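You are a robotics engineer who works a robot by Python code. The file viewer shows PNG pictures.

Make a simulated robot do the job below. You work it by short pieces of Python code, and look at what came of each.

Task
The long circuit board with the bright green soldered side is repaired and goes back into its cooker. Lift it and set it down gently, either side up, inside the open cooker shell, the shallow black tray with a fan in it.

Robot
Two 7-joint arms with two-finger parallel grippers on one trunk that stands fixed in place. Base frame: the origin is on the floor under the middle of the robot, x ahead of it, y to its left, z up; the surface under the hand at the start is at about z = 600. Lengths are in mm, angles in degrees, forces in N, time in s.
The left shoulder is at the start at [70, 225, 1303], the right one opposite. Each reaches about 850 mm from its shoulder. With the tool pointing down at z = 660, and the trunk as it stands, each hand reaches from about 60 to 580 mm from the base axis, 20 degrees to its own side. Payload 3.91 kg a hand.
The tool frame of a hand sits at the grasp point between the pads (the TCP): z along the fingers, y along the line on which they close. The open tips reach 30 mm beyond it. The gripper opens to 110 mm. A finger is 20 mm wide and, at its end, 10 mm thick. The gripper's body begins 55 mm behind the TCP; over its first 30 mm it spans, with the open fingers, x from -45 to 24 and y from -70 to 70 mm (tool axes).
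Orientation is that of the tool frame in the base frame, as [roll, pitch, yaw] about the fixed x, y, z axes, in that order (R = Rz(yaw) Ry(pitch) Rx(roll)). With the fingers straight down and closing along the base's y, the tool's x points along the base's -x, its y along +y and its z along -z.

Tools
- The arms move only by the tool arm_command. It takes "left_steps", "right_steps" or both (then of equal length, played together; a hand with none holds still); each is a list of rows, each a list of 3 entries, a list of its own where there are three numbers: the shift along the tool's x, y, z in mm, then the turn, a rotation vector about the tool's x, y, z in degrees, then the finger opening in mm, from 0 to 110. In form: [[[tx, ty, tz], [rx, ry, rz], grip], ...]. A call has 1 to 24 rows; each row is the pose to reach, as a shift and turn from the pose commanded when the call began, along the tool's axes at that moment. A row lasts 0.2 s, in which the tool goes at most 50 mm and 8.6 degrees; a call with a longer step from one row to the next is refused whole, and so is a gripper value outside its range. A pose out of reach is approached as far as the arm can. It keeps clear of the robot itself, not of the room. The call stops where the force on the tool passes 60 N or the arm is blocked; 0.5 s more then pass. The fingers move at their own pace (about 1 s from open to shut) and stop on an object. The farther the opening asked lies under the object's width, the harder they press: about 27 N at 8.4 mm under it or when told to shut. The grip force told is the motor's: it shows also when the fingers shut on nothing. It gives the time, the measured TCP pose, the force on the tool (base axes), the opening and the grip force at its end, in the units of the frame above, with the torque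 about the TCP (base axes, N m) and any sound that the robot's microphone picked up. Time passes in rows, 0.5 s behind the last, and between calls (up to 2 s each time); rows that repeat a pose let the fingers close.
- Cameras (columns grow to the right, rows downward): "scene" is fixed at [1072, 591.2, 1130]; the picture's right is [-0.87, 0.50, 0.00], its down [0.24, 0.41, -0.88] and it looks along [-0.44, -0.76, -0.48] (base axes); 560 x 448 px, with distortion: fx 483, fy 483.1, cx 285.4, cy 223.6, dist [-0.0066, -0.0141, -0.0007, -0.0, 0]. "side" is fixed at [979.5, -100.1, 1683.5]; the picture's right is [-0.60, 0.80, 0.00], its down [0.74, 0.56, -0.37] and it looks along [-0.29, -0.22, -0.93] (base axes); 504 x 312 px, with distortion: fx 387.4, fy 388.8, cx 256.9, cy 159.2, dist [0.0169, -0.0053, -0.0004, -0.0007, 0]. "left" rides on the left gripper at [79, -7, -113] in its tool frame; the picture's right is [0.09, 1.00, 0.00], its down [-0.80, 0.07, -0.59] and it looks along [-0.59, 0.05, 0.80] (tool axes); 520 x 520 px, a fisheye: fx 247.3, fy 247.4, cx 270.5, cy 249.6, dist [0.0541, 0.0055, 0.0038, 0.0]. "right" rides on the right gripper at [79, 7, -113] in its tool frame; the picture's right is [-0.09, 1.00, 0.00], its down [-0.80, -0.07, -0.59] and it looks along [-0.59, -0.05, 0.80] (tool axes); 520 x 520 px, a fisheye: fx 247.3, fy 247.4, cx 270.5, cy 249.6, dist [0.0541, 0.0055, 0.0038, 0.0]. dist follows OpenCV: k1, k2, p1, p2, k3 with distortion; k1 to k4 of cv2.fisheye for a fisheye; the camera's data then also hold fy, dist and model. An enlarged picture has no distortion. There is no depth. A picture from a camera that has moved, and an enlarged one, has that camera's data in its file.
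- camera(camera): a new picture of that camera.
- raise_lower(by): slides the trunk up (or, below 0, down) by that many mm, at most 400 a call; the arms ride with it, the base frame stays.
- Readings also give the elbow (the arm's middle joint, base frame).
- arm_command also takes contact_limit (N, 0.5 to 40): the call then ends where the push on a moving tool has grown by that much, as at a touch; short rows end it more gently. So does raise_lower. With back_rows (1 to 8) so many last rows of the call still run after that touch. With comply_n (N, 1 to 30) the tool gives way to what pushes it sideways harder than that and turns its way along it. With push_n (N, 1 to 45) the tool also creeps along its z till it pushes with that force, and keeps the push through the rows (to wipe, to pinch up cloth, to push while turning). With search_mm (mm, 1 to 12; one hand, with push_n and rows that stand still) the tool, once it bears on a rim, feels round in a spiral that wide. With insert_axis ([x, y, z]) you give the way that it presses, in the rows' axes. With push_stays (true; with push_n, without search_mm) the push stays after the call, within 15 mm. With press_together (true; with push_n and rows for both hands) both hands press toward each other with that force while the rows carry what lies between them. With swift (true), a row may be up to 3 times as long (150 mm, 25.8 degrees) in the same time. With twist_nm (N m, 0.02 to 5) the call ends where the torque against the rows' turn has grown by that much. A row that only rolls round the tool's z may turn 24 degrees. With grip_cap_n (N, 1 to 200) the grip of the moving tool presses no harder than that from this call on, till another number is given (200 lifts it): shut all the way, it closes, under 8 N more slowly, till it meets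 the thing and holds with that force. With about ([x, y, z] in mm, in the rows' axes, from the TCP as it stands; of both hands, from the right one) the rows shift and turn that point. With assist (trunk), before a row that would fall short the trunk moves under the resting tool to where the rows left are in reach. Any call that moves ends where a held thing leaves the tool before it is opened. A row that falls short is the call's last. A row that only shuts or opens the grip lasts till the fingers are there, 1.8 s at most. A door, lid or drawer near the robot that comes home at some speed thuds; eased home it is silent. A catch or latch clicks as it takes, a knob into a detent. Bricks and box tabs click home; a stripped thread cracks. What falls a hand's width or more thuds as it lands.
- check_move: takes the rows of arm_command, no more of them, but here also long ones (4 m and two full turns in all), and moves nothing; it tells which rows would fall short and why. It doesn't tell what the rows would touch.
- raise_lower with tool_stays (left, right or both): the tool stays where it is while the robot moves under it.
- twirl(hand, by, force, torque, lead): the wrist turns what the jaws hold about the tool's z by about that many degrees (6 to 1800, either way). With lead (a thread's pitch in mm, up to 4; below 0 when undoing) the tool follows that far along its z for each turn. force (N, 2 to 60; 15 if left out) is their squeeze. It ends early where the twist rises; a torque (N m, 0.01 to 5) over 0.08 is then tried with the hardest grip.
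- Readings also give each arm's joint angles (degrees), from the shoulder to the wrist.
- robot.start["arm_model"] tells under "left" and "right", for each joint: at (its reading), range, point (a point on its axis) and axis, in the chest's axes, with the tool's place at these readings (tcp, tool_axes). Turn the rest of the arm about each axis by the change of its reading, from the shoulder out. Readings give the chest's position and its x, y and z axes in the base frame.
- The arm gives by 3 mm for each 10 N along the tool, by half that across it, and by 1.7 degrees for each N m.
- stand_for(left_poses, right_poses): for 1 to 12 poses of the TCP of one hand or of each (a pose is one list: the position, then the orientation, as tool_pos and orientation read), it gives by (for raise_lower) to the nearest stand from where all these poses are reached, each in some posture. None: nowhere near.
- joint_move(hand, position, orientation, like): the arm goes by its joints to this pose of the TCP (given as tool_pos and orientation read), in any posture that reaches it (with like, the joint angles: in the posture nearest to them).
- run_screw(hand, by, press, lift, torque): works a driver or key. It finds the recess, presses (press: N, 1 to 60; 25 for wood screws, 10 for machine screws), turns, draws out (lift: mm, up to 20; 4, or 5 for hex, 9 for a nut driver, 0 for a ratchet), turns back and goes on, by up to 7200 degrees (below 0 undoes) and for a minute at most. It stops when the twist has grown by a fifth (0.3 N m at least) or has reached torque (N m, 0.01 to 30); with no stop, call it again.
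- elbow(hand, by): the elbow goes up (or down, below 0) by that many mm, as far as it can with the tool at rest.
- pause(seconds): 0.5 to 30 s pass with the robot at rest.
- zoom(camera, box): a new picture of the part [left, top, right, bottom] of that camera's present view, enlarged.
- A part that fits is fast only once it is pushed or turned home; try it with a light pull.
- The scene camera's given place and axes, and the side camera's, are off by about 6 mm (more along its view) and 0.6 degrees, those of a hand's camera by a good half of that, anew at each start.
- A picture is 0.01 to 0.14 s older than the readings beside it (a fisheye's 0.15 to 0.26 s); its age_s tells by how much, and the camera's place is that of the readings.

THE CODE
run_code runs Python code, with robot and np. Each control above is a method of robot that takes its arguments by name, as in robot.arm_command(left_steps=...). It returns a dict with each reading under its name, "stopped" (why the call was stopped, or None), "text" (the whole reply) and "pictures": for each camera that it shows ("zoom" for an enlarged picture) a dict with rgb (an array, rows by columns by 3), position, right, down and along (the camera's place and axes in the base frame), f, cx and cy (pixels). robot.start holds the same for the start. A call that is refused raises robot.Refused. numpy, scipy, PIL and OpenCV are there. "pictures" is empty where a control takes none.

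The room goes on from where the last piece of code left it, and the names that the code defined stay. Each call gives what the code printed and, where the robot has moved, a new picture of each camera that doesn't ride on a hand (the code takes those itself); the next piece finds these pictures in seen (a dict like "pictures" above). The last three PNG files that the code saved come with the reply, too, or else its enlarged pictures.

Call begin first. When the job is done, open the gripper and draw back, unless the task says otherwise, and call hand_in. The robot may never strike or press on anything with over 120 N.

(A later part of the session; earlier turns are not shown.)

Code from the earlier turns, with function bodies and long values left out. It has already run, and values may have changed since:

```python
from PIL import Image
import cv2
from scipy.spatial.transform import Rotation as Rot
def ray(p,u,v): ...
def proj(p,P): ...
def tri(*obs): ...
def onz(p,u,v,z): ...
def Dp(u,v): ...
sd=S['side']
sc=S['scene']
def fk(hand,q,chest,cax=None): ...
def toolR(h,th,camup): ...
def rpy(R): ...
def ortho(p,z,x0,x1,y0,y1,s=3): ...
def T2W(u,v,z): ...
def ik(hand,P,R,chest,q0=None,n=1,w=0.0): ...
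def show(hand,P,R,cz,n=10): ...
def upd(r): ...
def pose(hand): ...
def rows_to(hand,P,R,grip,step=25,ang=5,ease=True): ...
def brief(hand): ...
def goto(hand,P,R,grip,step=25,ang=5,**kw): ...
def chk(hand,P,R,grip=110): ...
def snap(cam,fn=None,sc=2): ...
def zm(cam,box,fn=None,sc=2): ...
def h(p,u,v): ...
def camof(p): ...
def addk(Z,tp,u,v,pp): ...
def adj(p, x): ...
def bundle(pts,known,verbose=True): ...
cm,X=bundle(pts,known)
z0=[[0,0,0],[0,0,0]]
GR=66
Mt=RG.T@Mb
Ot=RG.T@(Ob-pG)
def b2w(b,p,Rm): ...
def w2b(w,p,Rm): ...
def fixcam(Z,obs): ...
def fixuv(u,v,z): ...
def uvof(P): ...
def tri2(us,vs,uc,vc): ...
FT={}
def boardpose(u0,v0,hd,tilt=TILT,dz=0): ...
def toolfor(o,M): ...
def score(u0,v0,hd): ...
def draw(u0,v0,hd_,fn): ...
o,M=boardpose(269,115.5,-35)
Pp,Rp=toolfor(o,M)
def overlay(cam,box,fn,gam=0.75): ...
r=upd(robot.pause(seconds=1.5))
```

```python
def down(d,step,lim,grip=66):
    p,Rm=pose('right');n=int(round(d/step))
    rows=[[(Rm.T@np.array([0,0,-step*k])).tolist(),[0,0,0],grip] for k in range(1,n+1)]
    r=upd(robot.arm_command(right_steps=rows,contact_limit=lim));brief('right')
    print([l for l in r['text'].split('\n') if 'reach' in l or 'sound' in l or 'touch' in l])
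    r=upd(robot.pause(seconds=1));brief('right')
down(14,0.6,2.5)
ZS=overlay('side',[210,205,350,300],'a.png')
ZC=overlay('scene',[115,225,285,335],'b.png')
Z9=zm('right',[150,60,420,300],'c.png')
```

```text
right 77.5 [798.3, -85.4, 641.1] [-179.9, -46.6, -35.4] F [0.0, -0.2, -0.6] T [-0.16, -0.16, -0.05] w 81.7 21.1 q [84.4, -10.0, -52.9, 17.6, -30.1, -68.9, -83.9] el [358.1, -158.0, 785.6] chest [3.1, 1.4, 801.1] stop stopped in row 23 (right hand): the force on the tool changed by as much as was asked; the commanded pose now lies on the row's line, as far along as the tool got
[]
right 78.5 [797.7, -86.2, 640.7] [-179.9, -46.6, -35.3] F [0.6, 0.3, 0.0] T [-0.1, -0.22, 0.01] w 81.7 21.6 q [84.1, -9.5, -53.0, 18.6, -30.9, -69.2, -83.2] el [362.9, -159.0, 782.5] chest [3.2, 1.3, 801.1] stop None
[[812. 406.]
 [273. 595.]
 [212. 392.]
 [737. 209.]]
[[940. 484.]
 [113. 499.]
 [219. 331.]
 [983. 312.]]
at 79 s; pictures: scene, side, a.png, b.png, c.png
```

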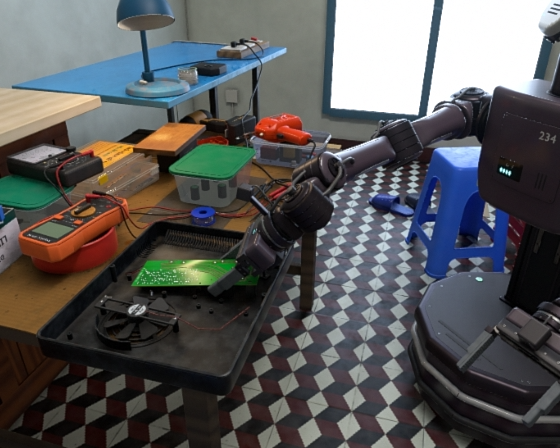

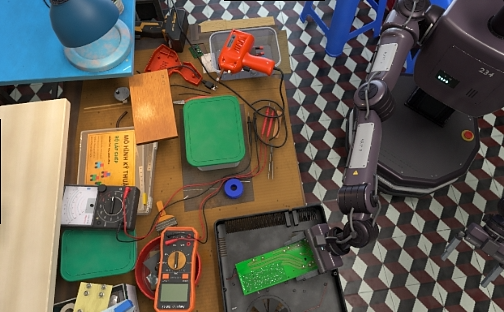

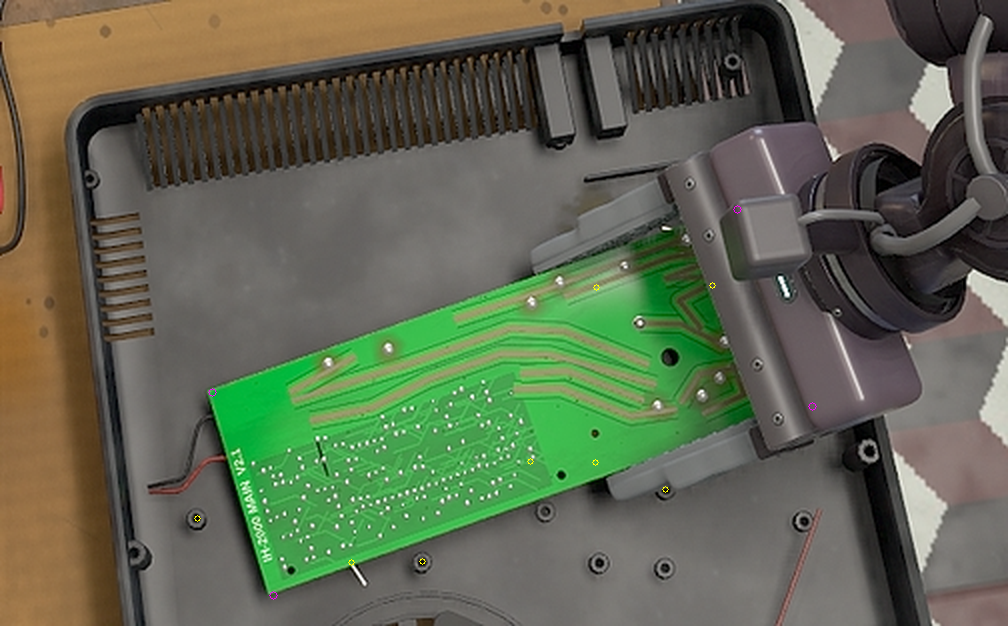

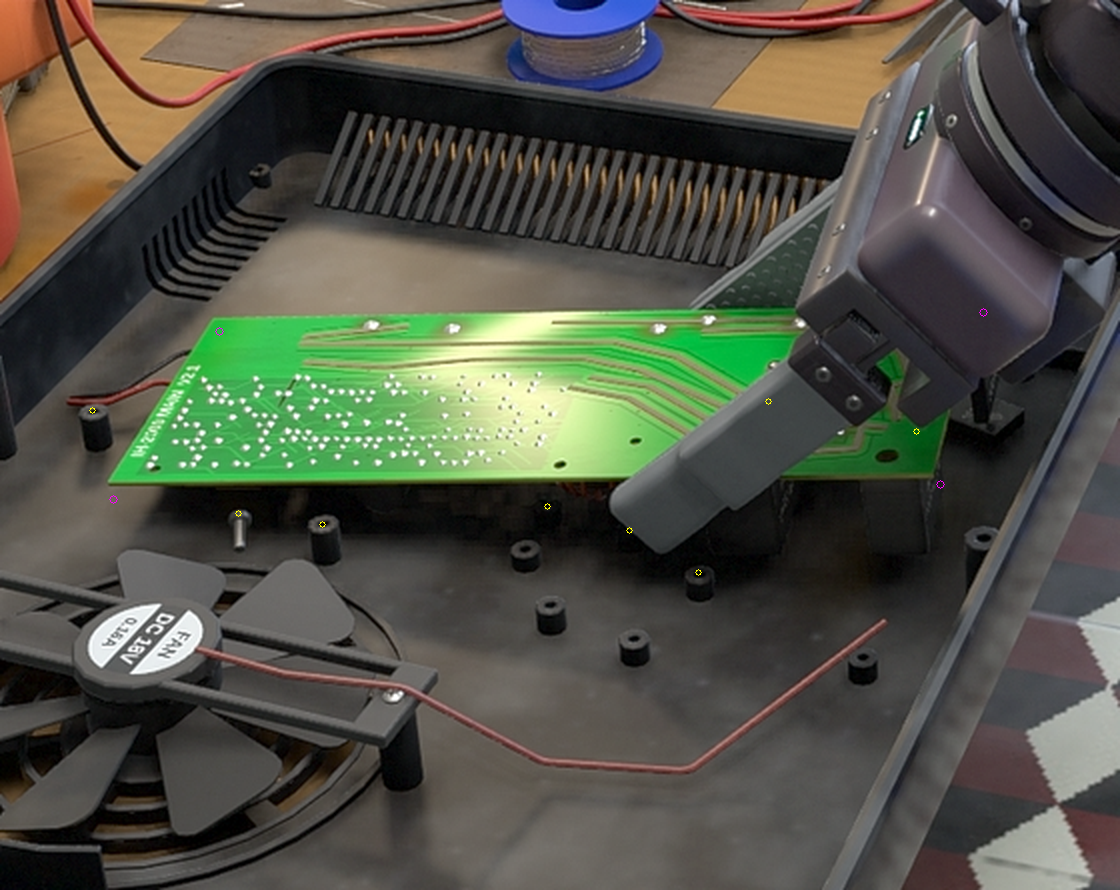

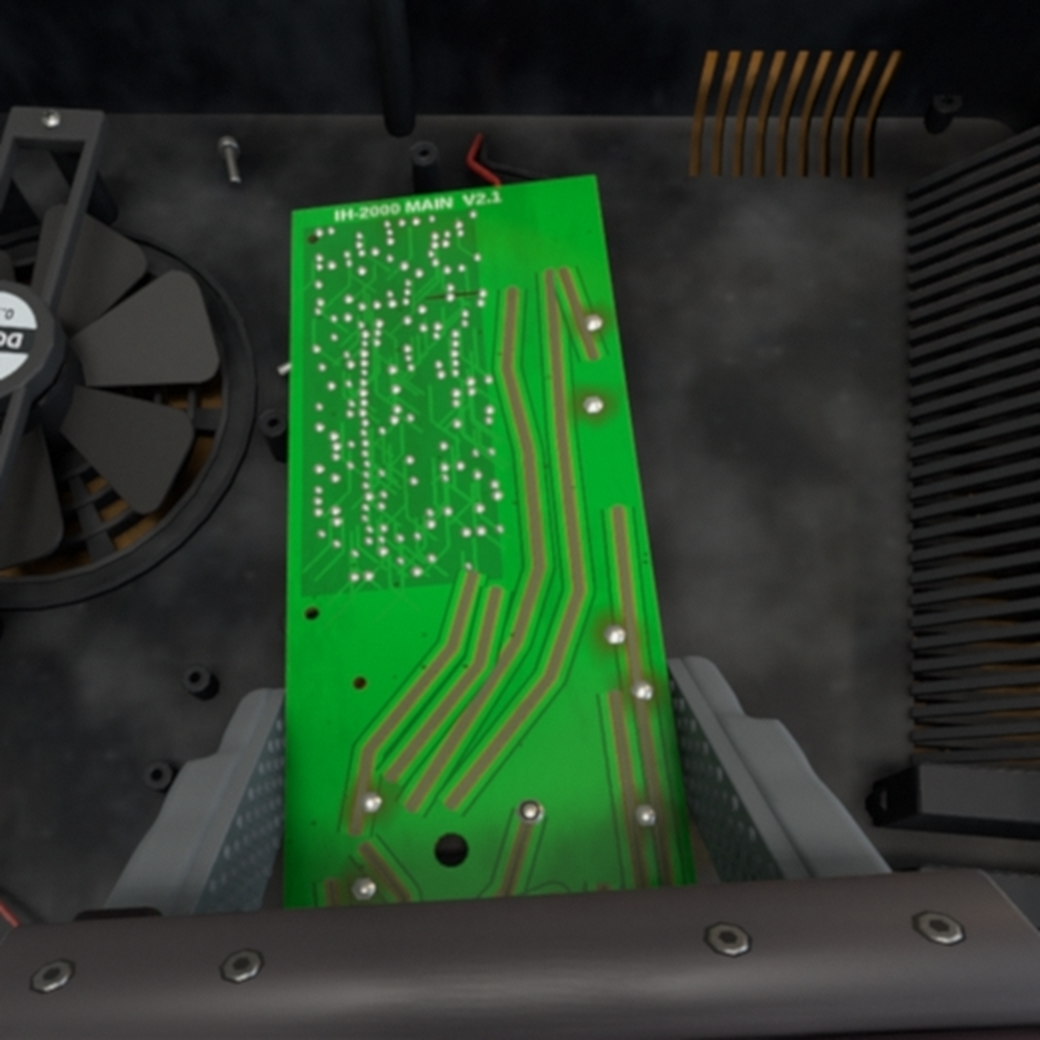

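```python
p,Rm=pose('right')
piv=Ot+Mt@np.array([200,0,-15.])   # tool frame
nt=Mt[:,1]                        # board's n axis in tool frame; +rot about n tips light end down
rows=[]
for k in range(1,11):
    rv=-nt*0.17*k
    Rk=Rot.from_rotvec(rv,degrees=True).as_matrix()
    rows.append([(piv-Rk@piv).tolist(),rv.tolist(),GR])
print('end shift world',Rm@np.array(rows[-1][0]))
r=upd(robot.arm_command(right_steps=rows,contact_limit=2));brief('right')
r=upd(robot.pause(seconds=1.5));brief('right')
ZC=overlay('scene',[115,225,285,335],'b.png',0.55)
```

```text
end shift world [-0.88131629  0.61207807 -4.24209845]
right 79.9 [796.7, -87.2, 641.8] [-179.9, -46.6, -35.3] F [-1.3, 0.5, -0.3] T [-0.04, -0.09, -0.04] w 81.7 21.1 q [84.3, -9.7, -53.0, 18.2, -30.6, -69.1, -83.5] el [362.8, -162.7, 782.3] chest [3.0, 1.3, 801.1] stop stopped in row 4 (right hand): the force on the tool changed by as much as was asked; the commanded pose now lies on the row's line, as far along as the tool got
right 81.4 [796.8, -87.3, 641.8] [-179.9, -46.6, -35.3] F [0.3, 0.5, 0.0] T [0.0, -0.06, 0.02] w 81.7 21.0 q [84.2, -9.7, -53.0, 18.2, -30.7, -69.1, -83.5] el [362.8, -162.7, 782.3] chest [3.1, 1.4, 801.1] stop None
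[[941. 477.]
 [115. 492.]
 [220. 325.]
 [984. 306.]]
at 81 s; pictures: scene, side, b.png
```

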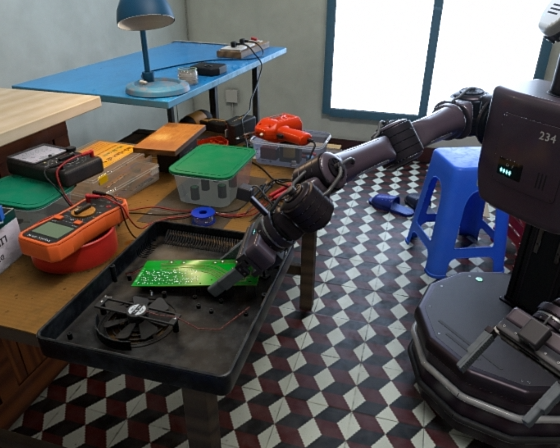

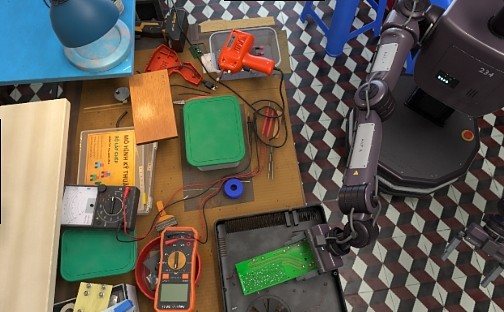

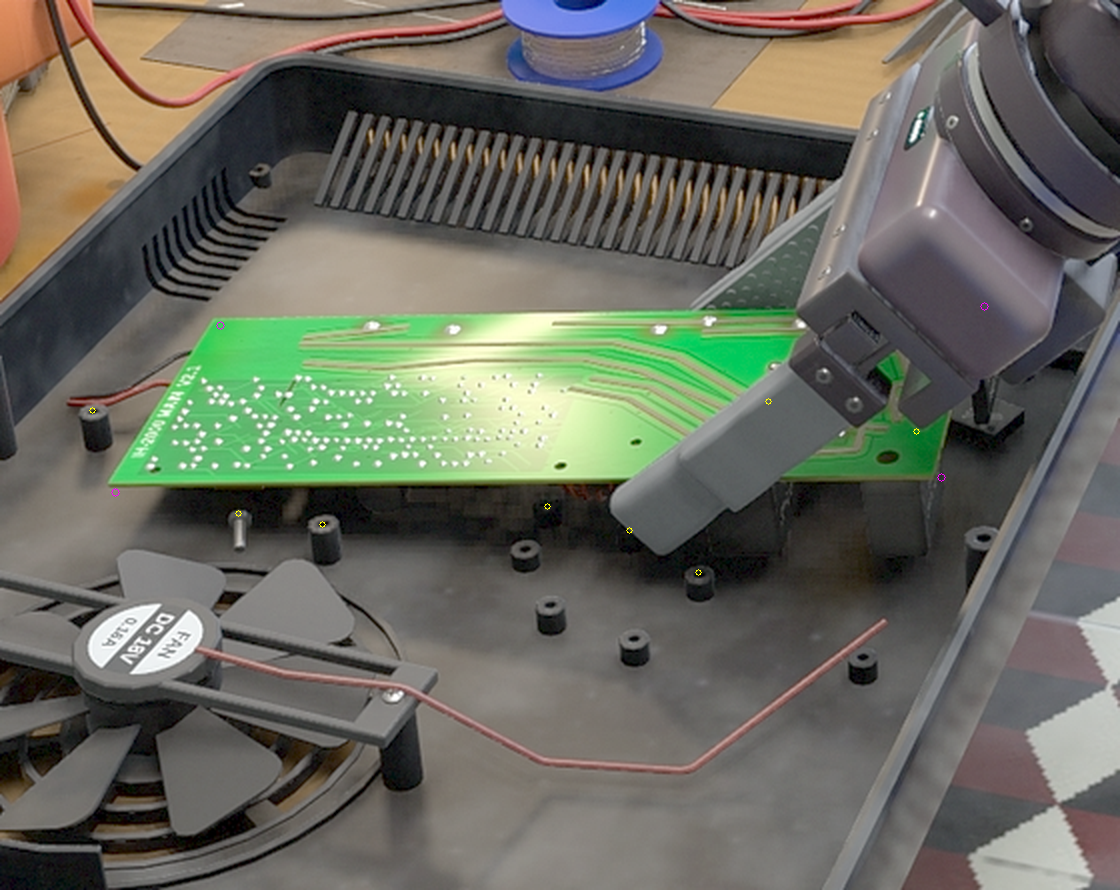

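```python
r=upd(robot.arm_command(right_steps=[z0+[74],z0+[78],z0+[82],z0+[86],z0+[90],z0+[94],z0+[94]]));brief('right')
print([l for l in r['text'].split('\n') if 'sound' in l or 'heard' in l])
r=upd(robot.pause(seconds=1));brief('right')
ZC=overlay('scene',[115,225,285,335],'b.png',0.55)
Z10=zm('right',[150,60,420,300],'c.png')
```

```text
right 83.5 [796.8, -86.9, 642.1] [179.9, -46.6, -35.3] F [-0.3, -0.3, 0.8] T [0.02, 0.02, 0.0] w 93.9 0.1 q [84.5, -10.1, -52.9, 17.4, -30.2, -69.1, -84.0] el [363.5, -153.4, 785.0] chest [3.1, 1.4, 801.1] stop None
[]
right 84.5 [796.7, -87.0, 642.0] [179.9, -46.6, -35.3] F [0.4, 0.0, 0.3] T [0.04, 0.03, -0.01] w 93.9 0.0 q [84.5, -10.1, -52.9, 17.4, -30.2, -69.1, -84.0] el [363.5, -153.4, 785.0] chest [3.1, 1.4, 801.1] stop None
[[941. 478.]
 [116. 491.]
 [222. 324.]
 [985. 306.]]
at 85 s; pictures: scene, side, b.png, c.png
```

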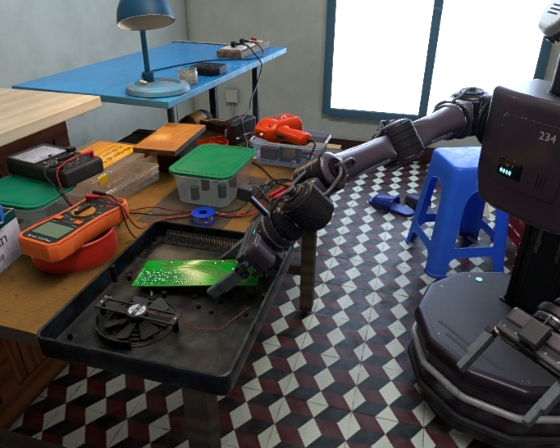

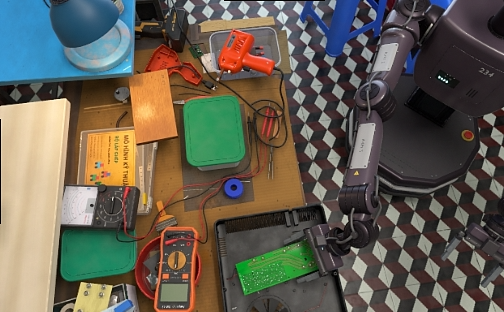

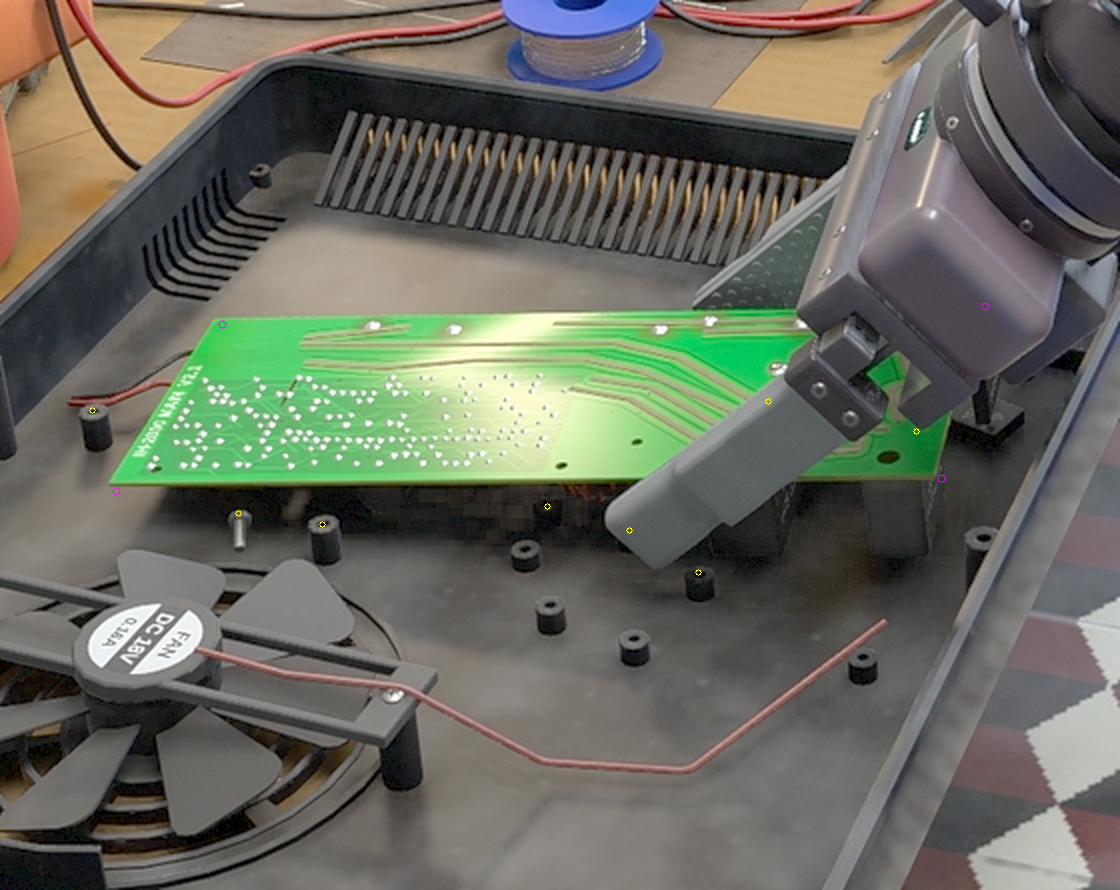

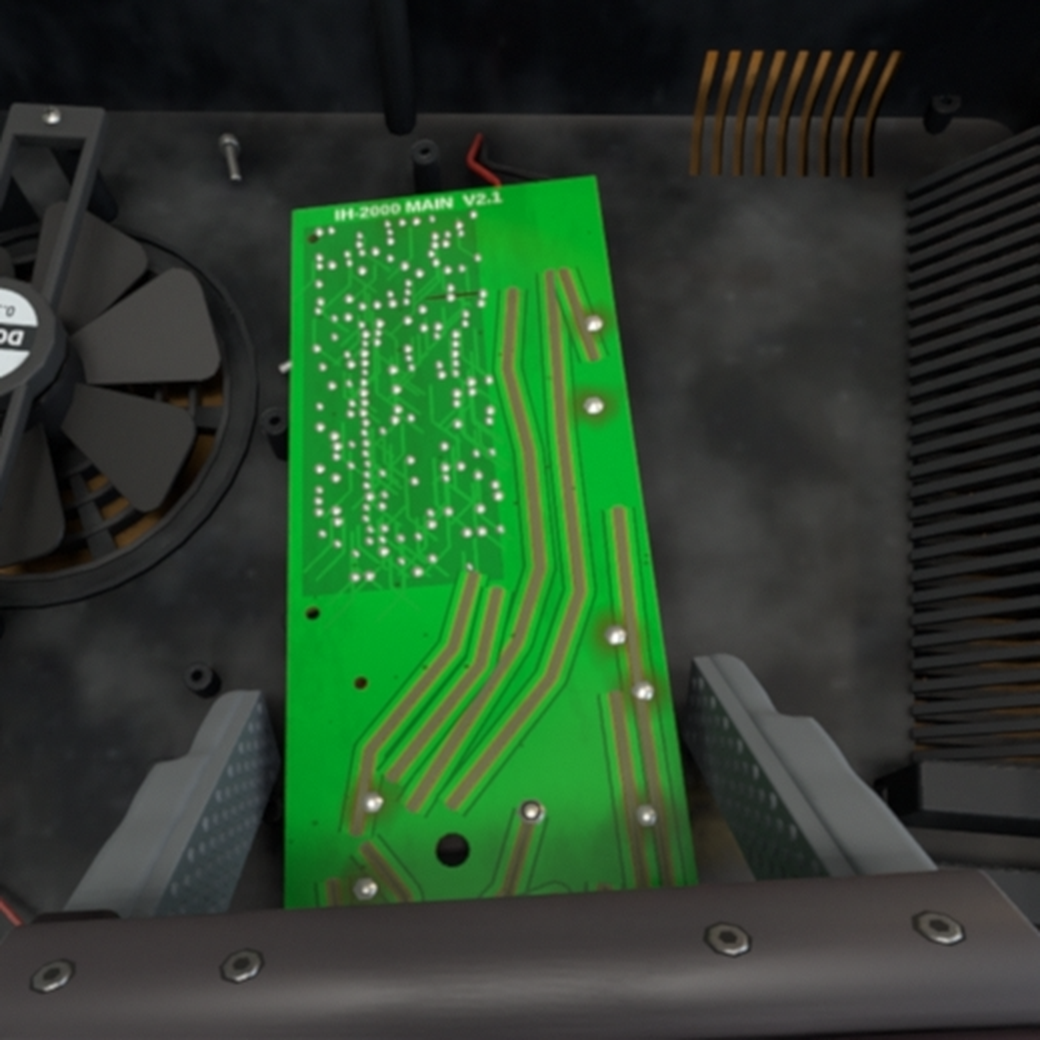

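```python
p,Rm=pose('right')
r=goto('right',p+[-3,0,40],Rm,100,step=5,contact_limit=4)
if not r['stopped']:
    r=upd(robot.raise_lower(by=150));brief('right')
    chk('right',[600,-200,880],Rm)
    r=goto('right',[600,-200,880],Rm,110,step=25)
    r=upd(robot.raise_lower(by=120));brief('right')
    r=upd(robot.pause(seconds=3))
zm('side',[205,195,355,312],'a.png');zm('scene',[20,200,320,440],'b.png')
s1=snap('side');s2=snap('scene')
def dif(a,b): return np.clip(np.abs(a['rgb'].astype(int)-b['rgb'].astype(int))*3,0,255).astype(np.uint8)
cv=np.zeros((448,1064,3),np.uint8);cv[:,:560]=dif(s2,sc);cv[:312,560:]=dif(s1,sd);Image.fromarray(cv).save('c.png')
```

```text
right 86.8 [794.0, -87.9, 680.4] [-179.7, -46.5, -35.7] F [0.0, 0.2, -0.5] T [-0.02, 0.01, -0.01] w 100.0 0.1 q [87.2, -9.0, -49.7, 19.9, -34.9, -72.5, -82.5] el [361.4, -160.5, 800.2] chest [3.1, 1.3, 801.1] stop None
right 89.2 [795.0, -86.1, 830.6] [-179.7, -46.5, -35.6] F [-0.1, 0.1, 0.1] T [0.03, -0.04, 0.0] w 100.0 0.0 q [87.1, -8.9, -49.5, 20.3, -34.8, -72.8, -82.8] el [365.0, -164.6, 948.1] chest [4.0, 1.9, 948.6] stop None
every row is in reach
right 91.7 [596.0, -201.5, 880.7] [179.7, -46.9, -35.0] F [0.4, 0.5, 0.1] T [0.03, -0.01, -0.03] w 110.0 0.1 q [45.7, 14.8, -22.7, 106.7, -18.4, -115.5, -115.9] el [289.4, -291.4, 759.8] chest [3.7, 1.8, 950.6] stop None
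right 93.7 [597.5, -201.7, 998.4] [179.7, -46.8, -35.0] F [-0.4, 0.0, 0.9] T [0.0, 0.0, 0.0] w 110.0 0.0 q [45.8, 14.6, -22.4, 106.5, -18.7, -115.6, -116.0] el [288.9, -291.6, 879.1] chest [4.4, 0.8, 1069.1] stop None
at 97 s; pictures: scene, side, a.png, b.png, c.png
```

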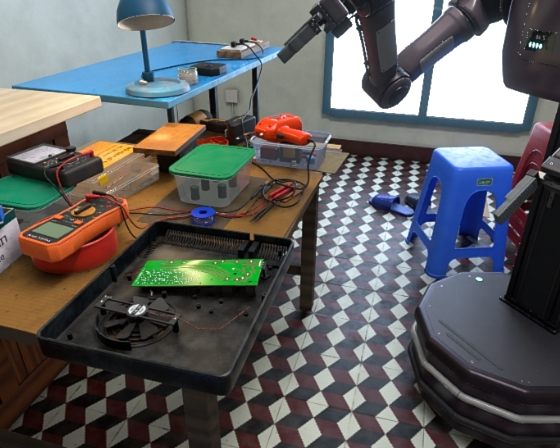

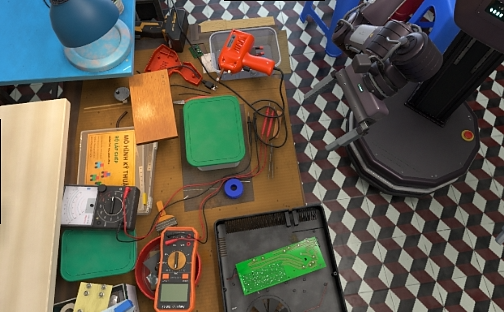

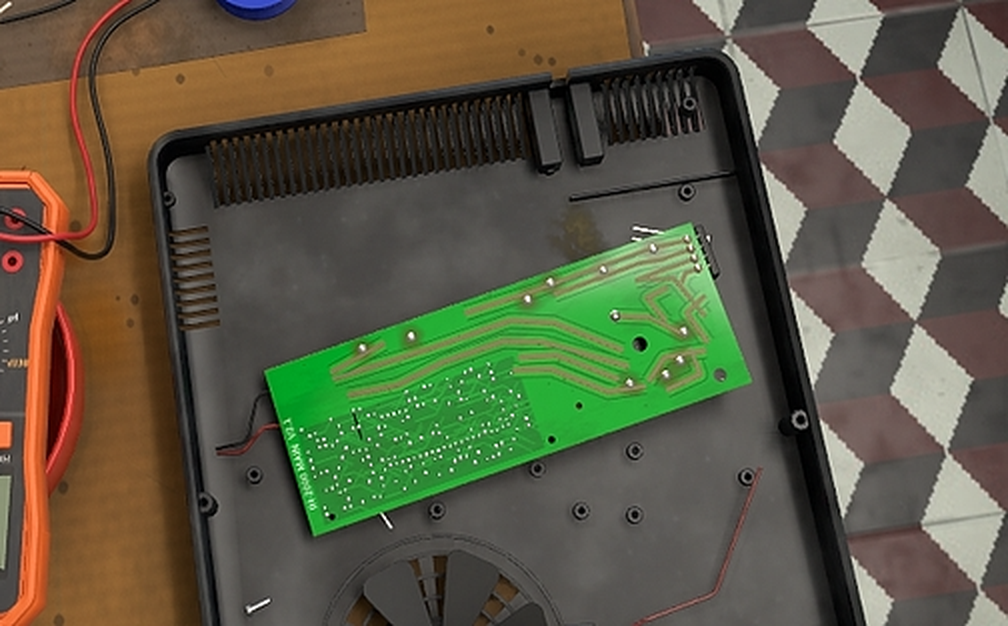

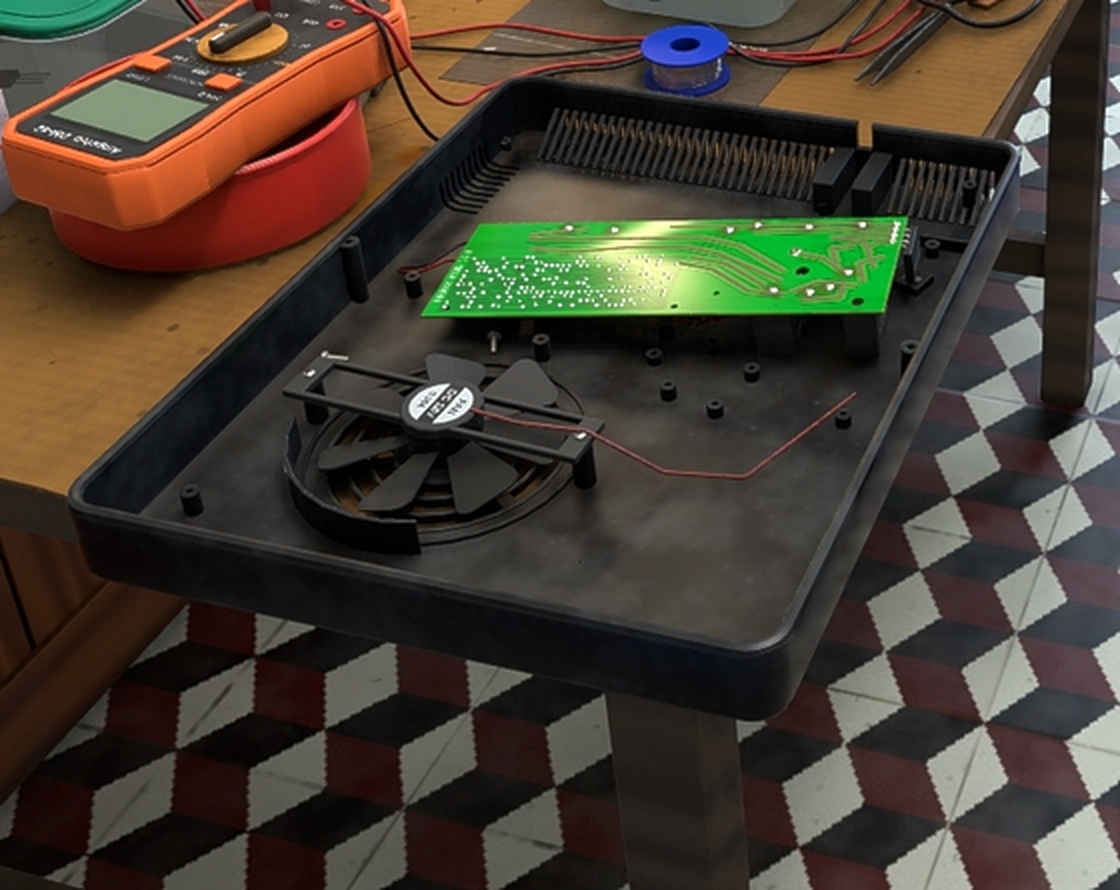

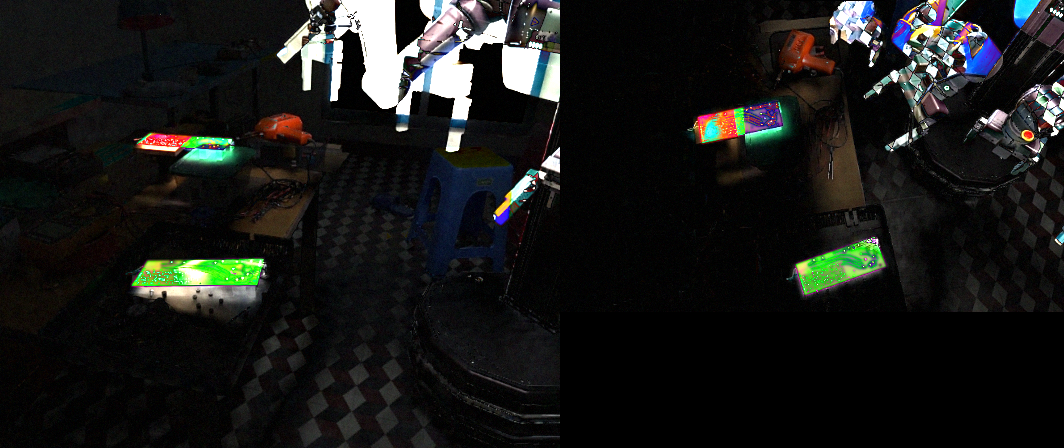

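Request:
hand_in()

```text
Handed in.
```

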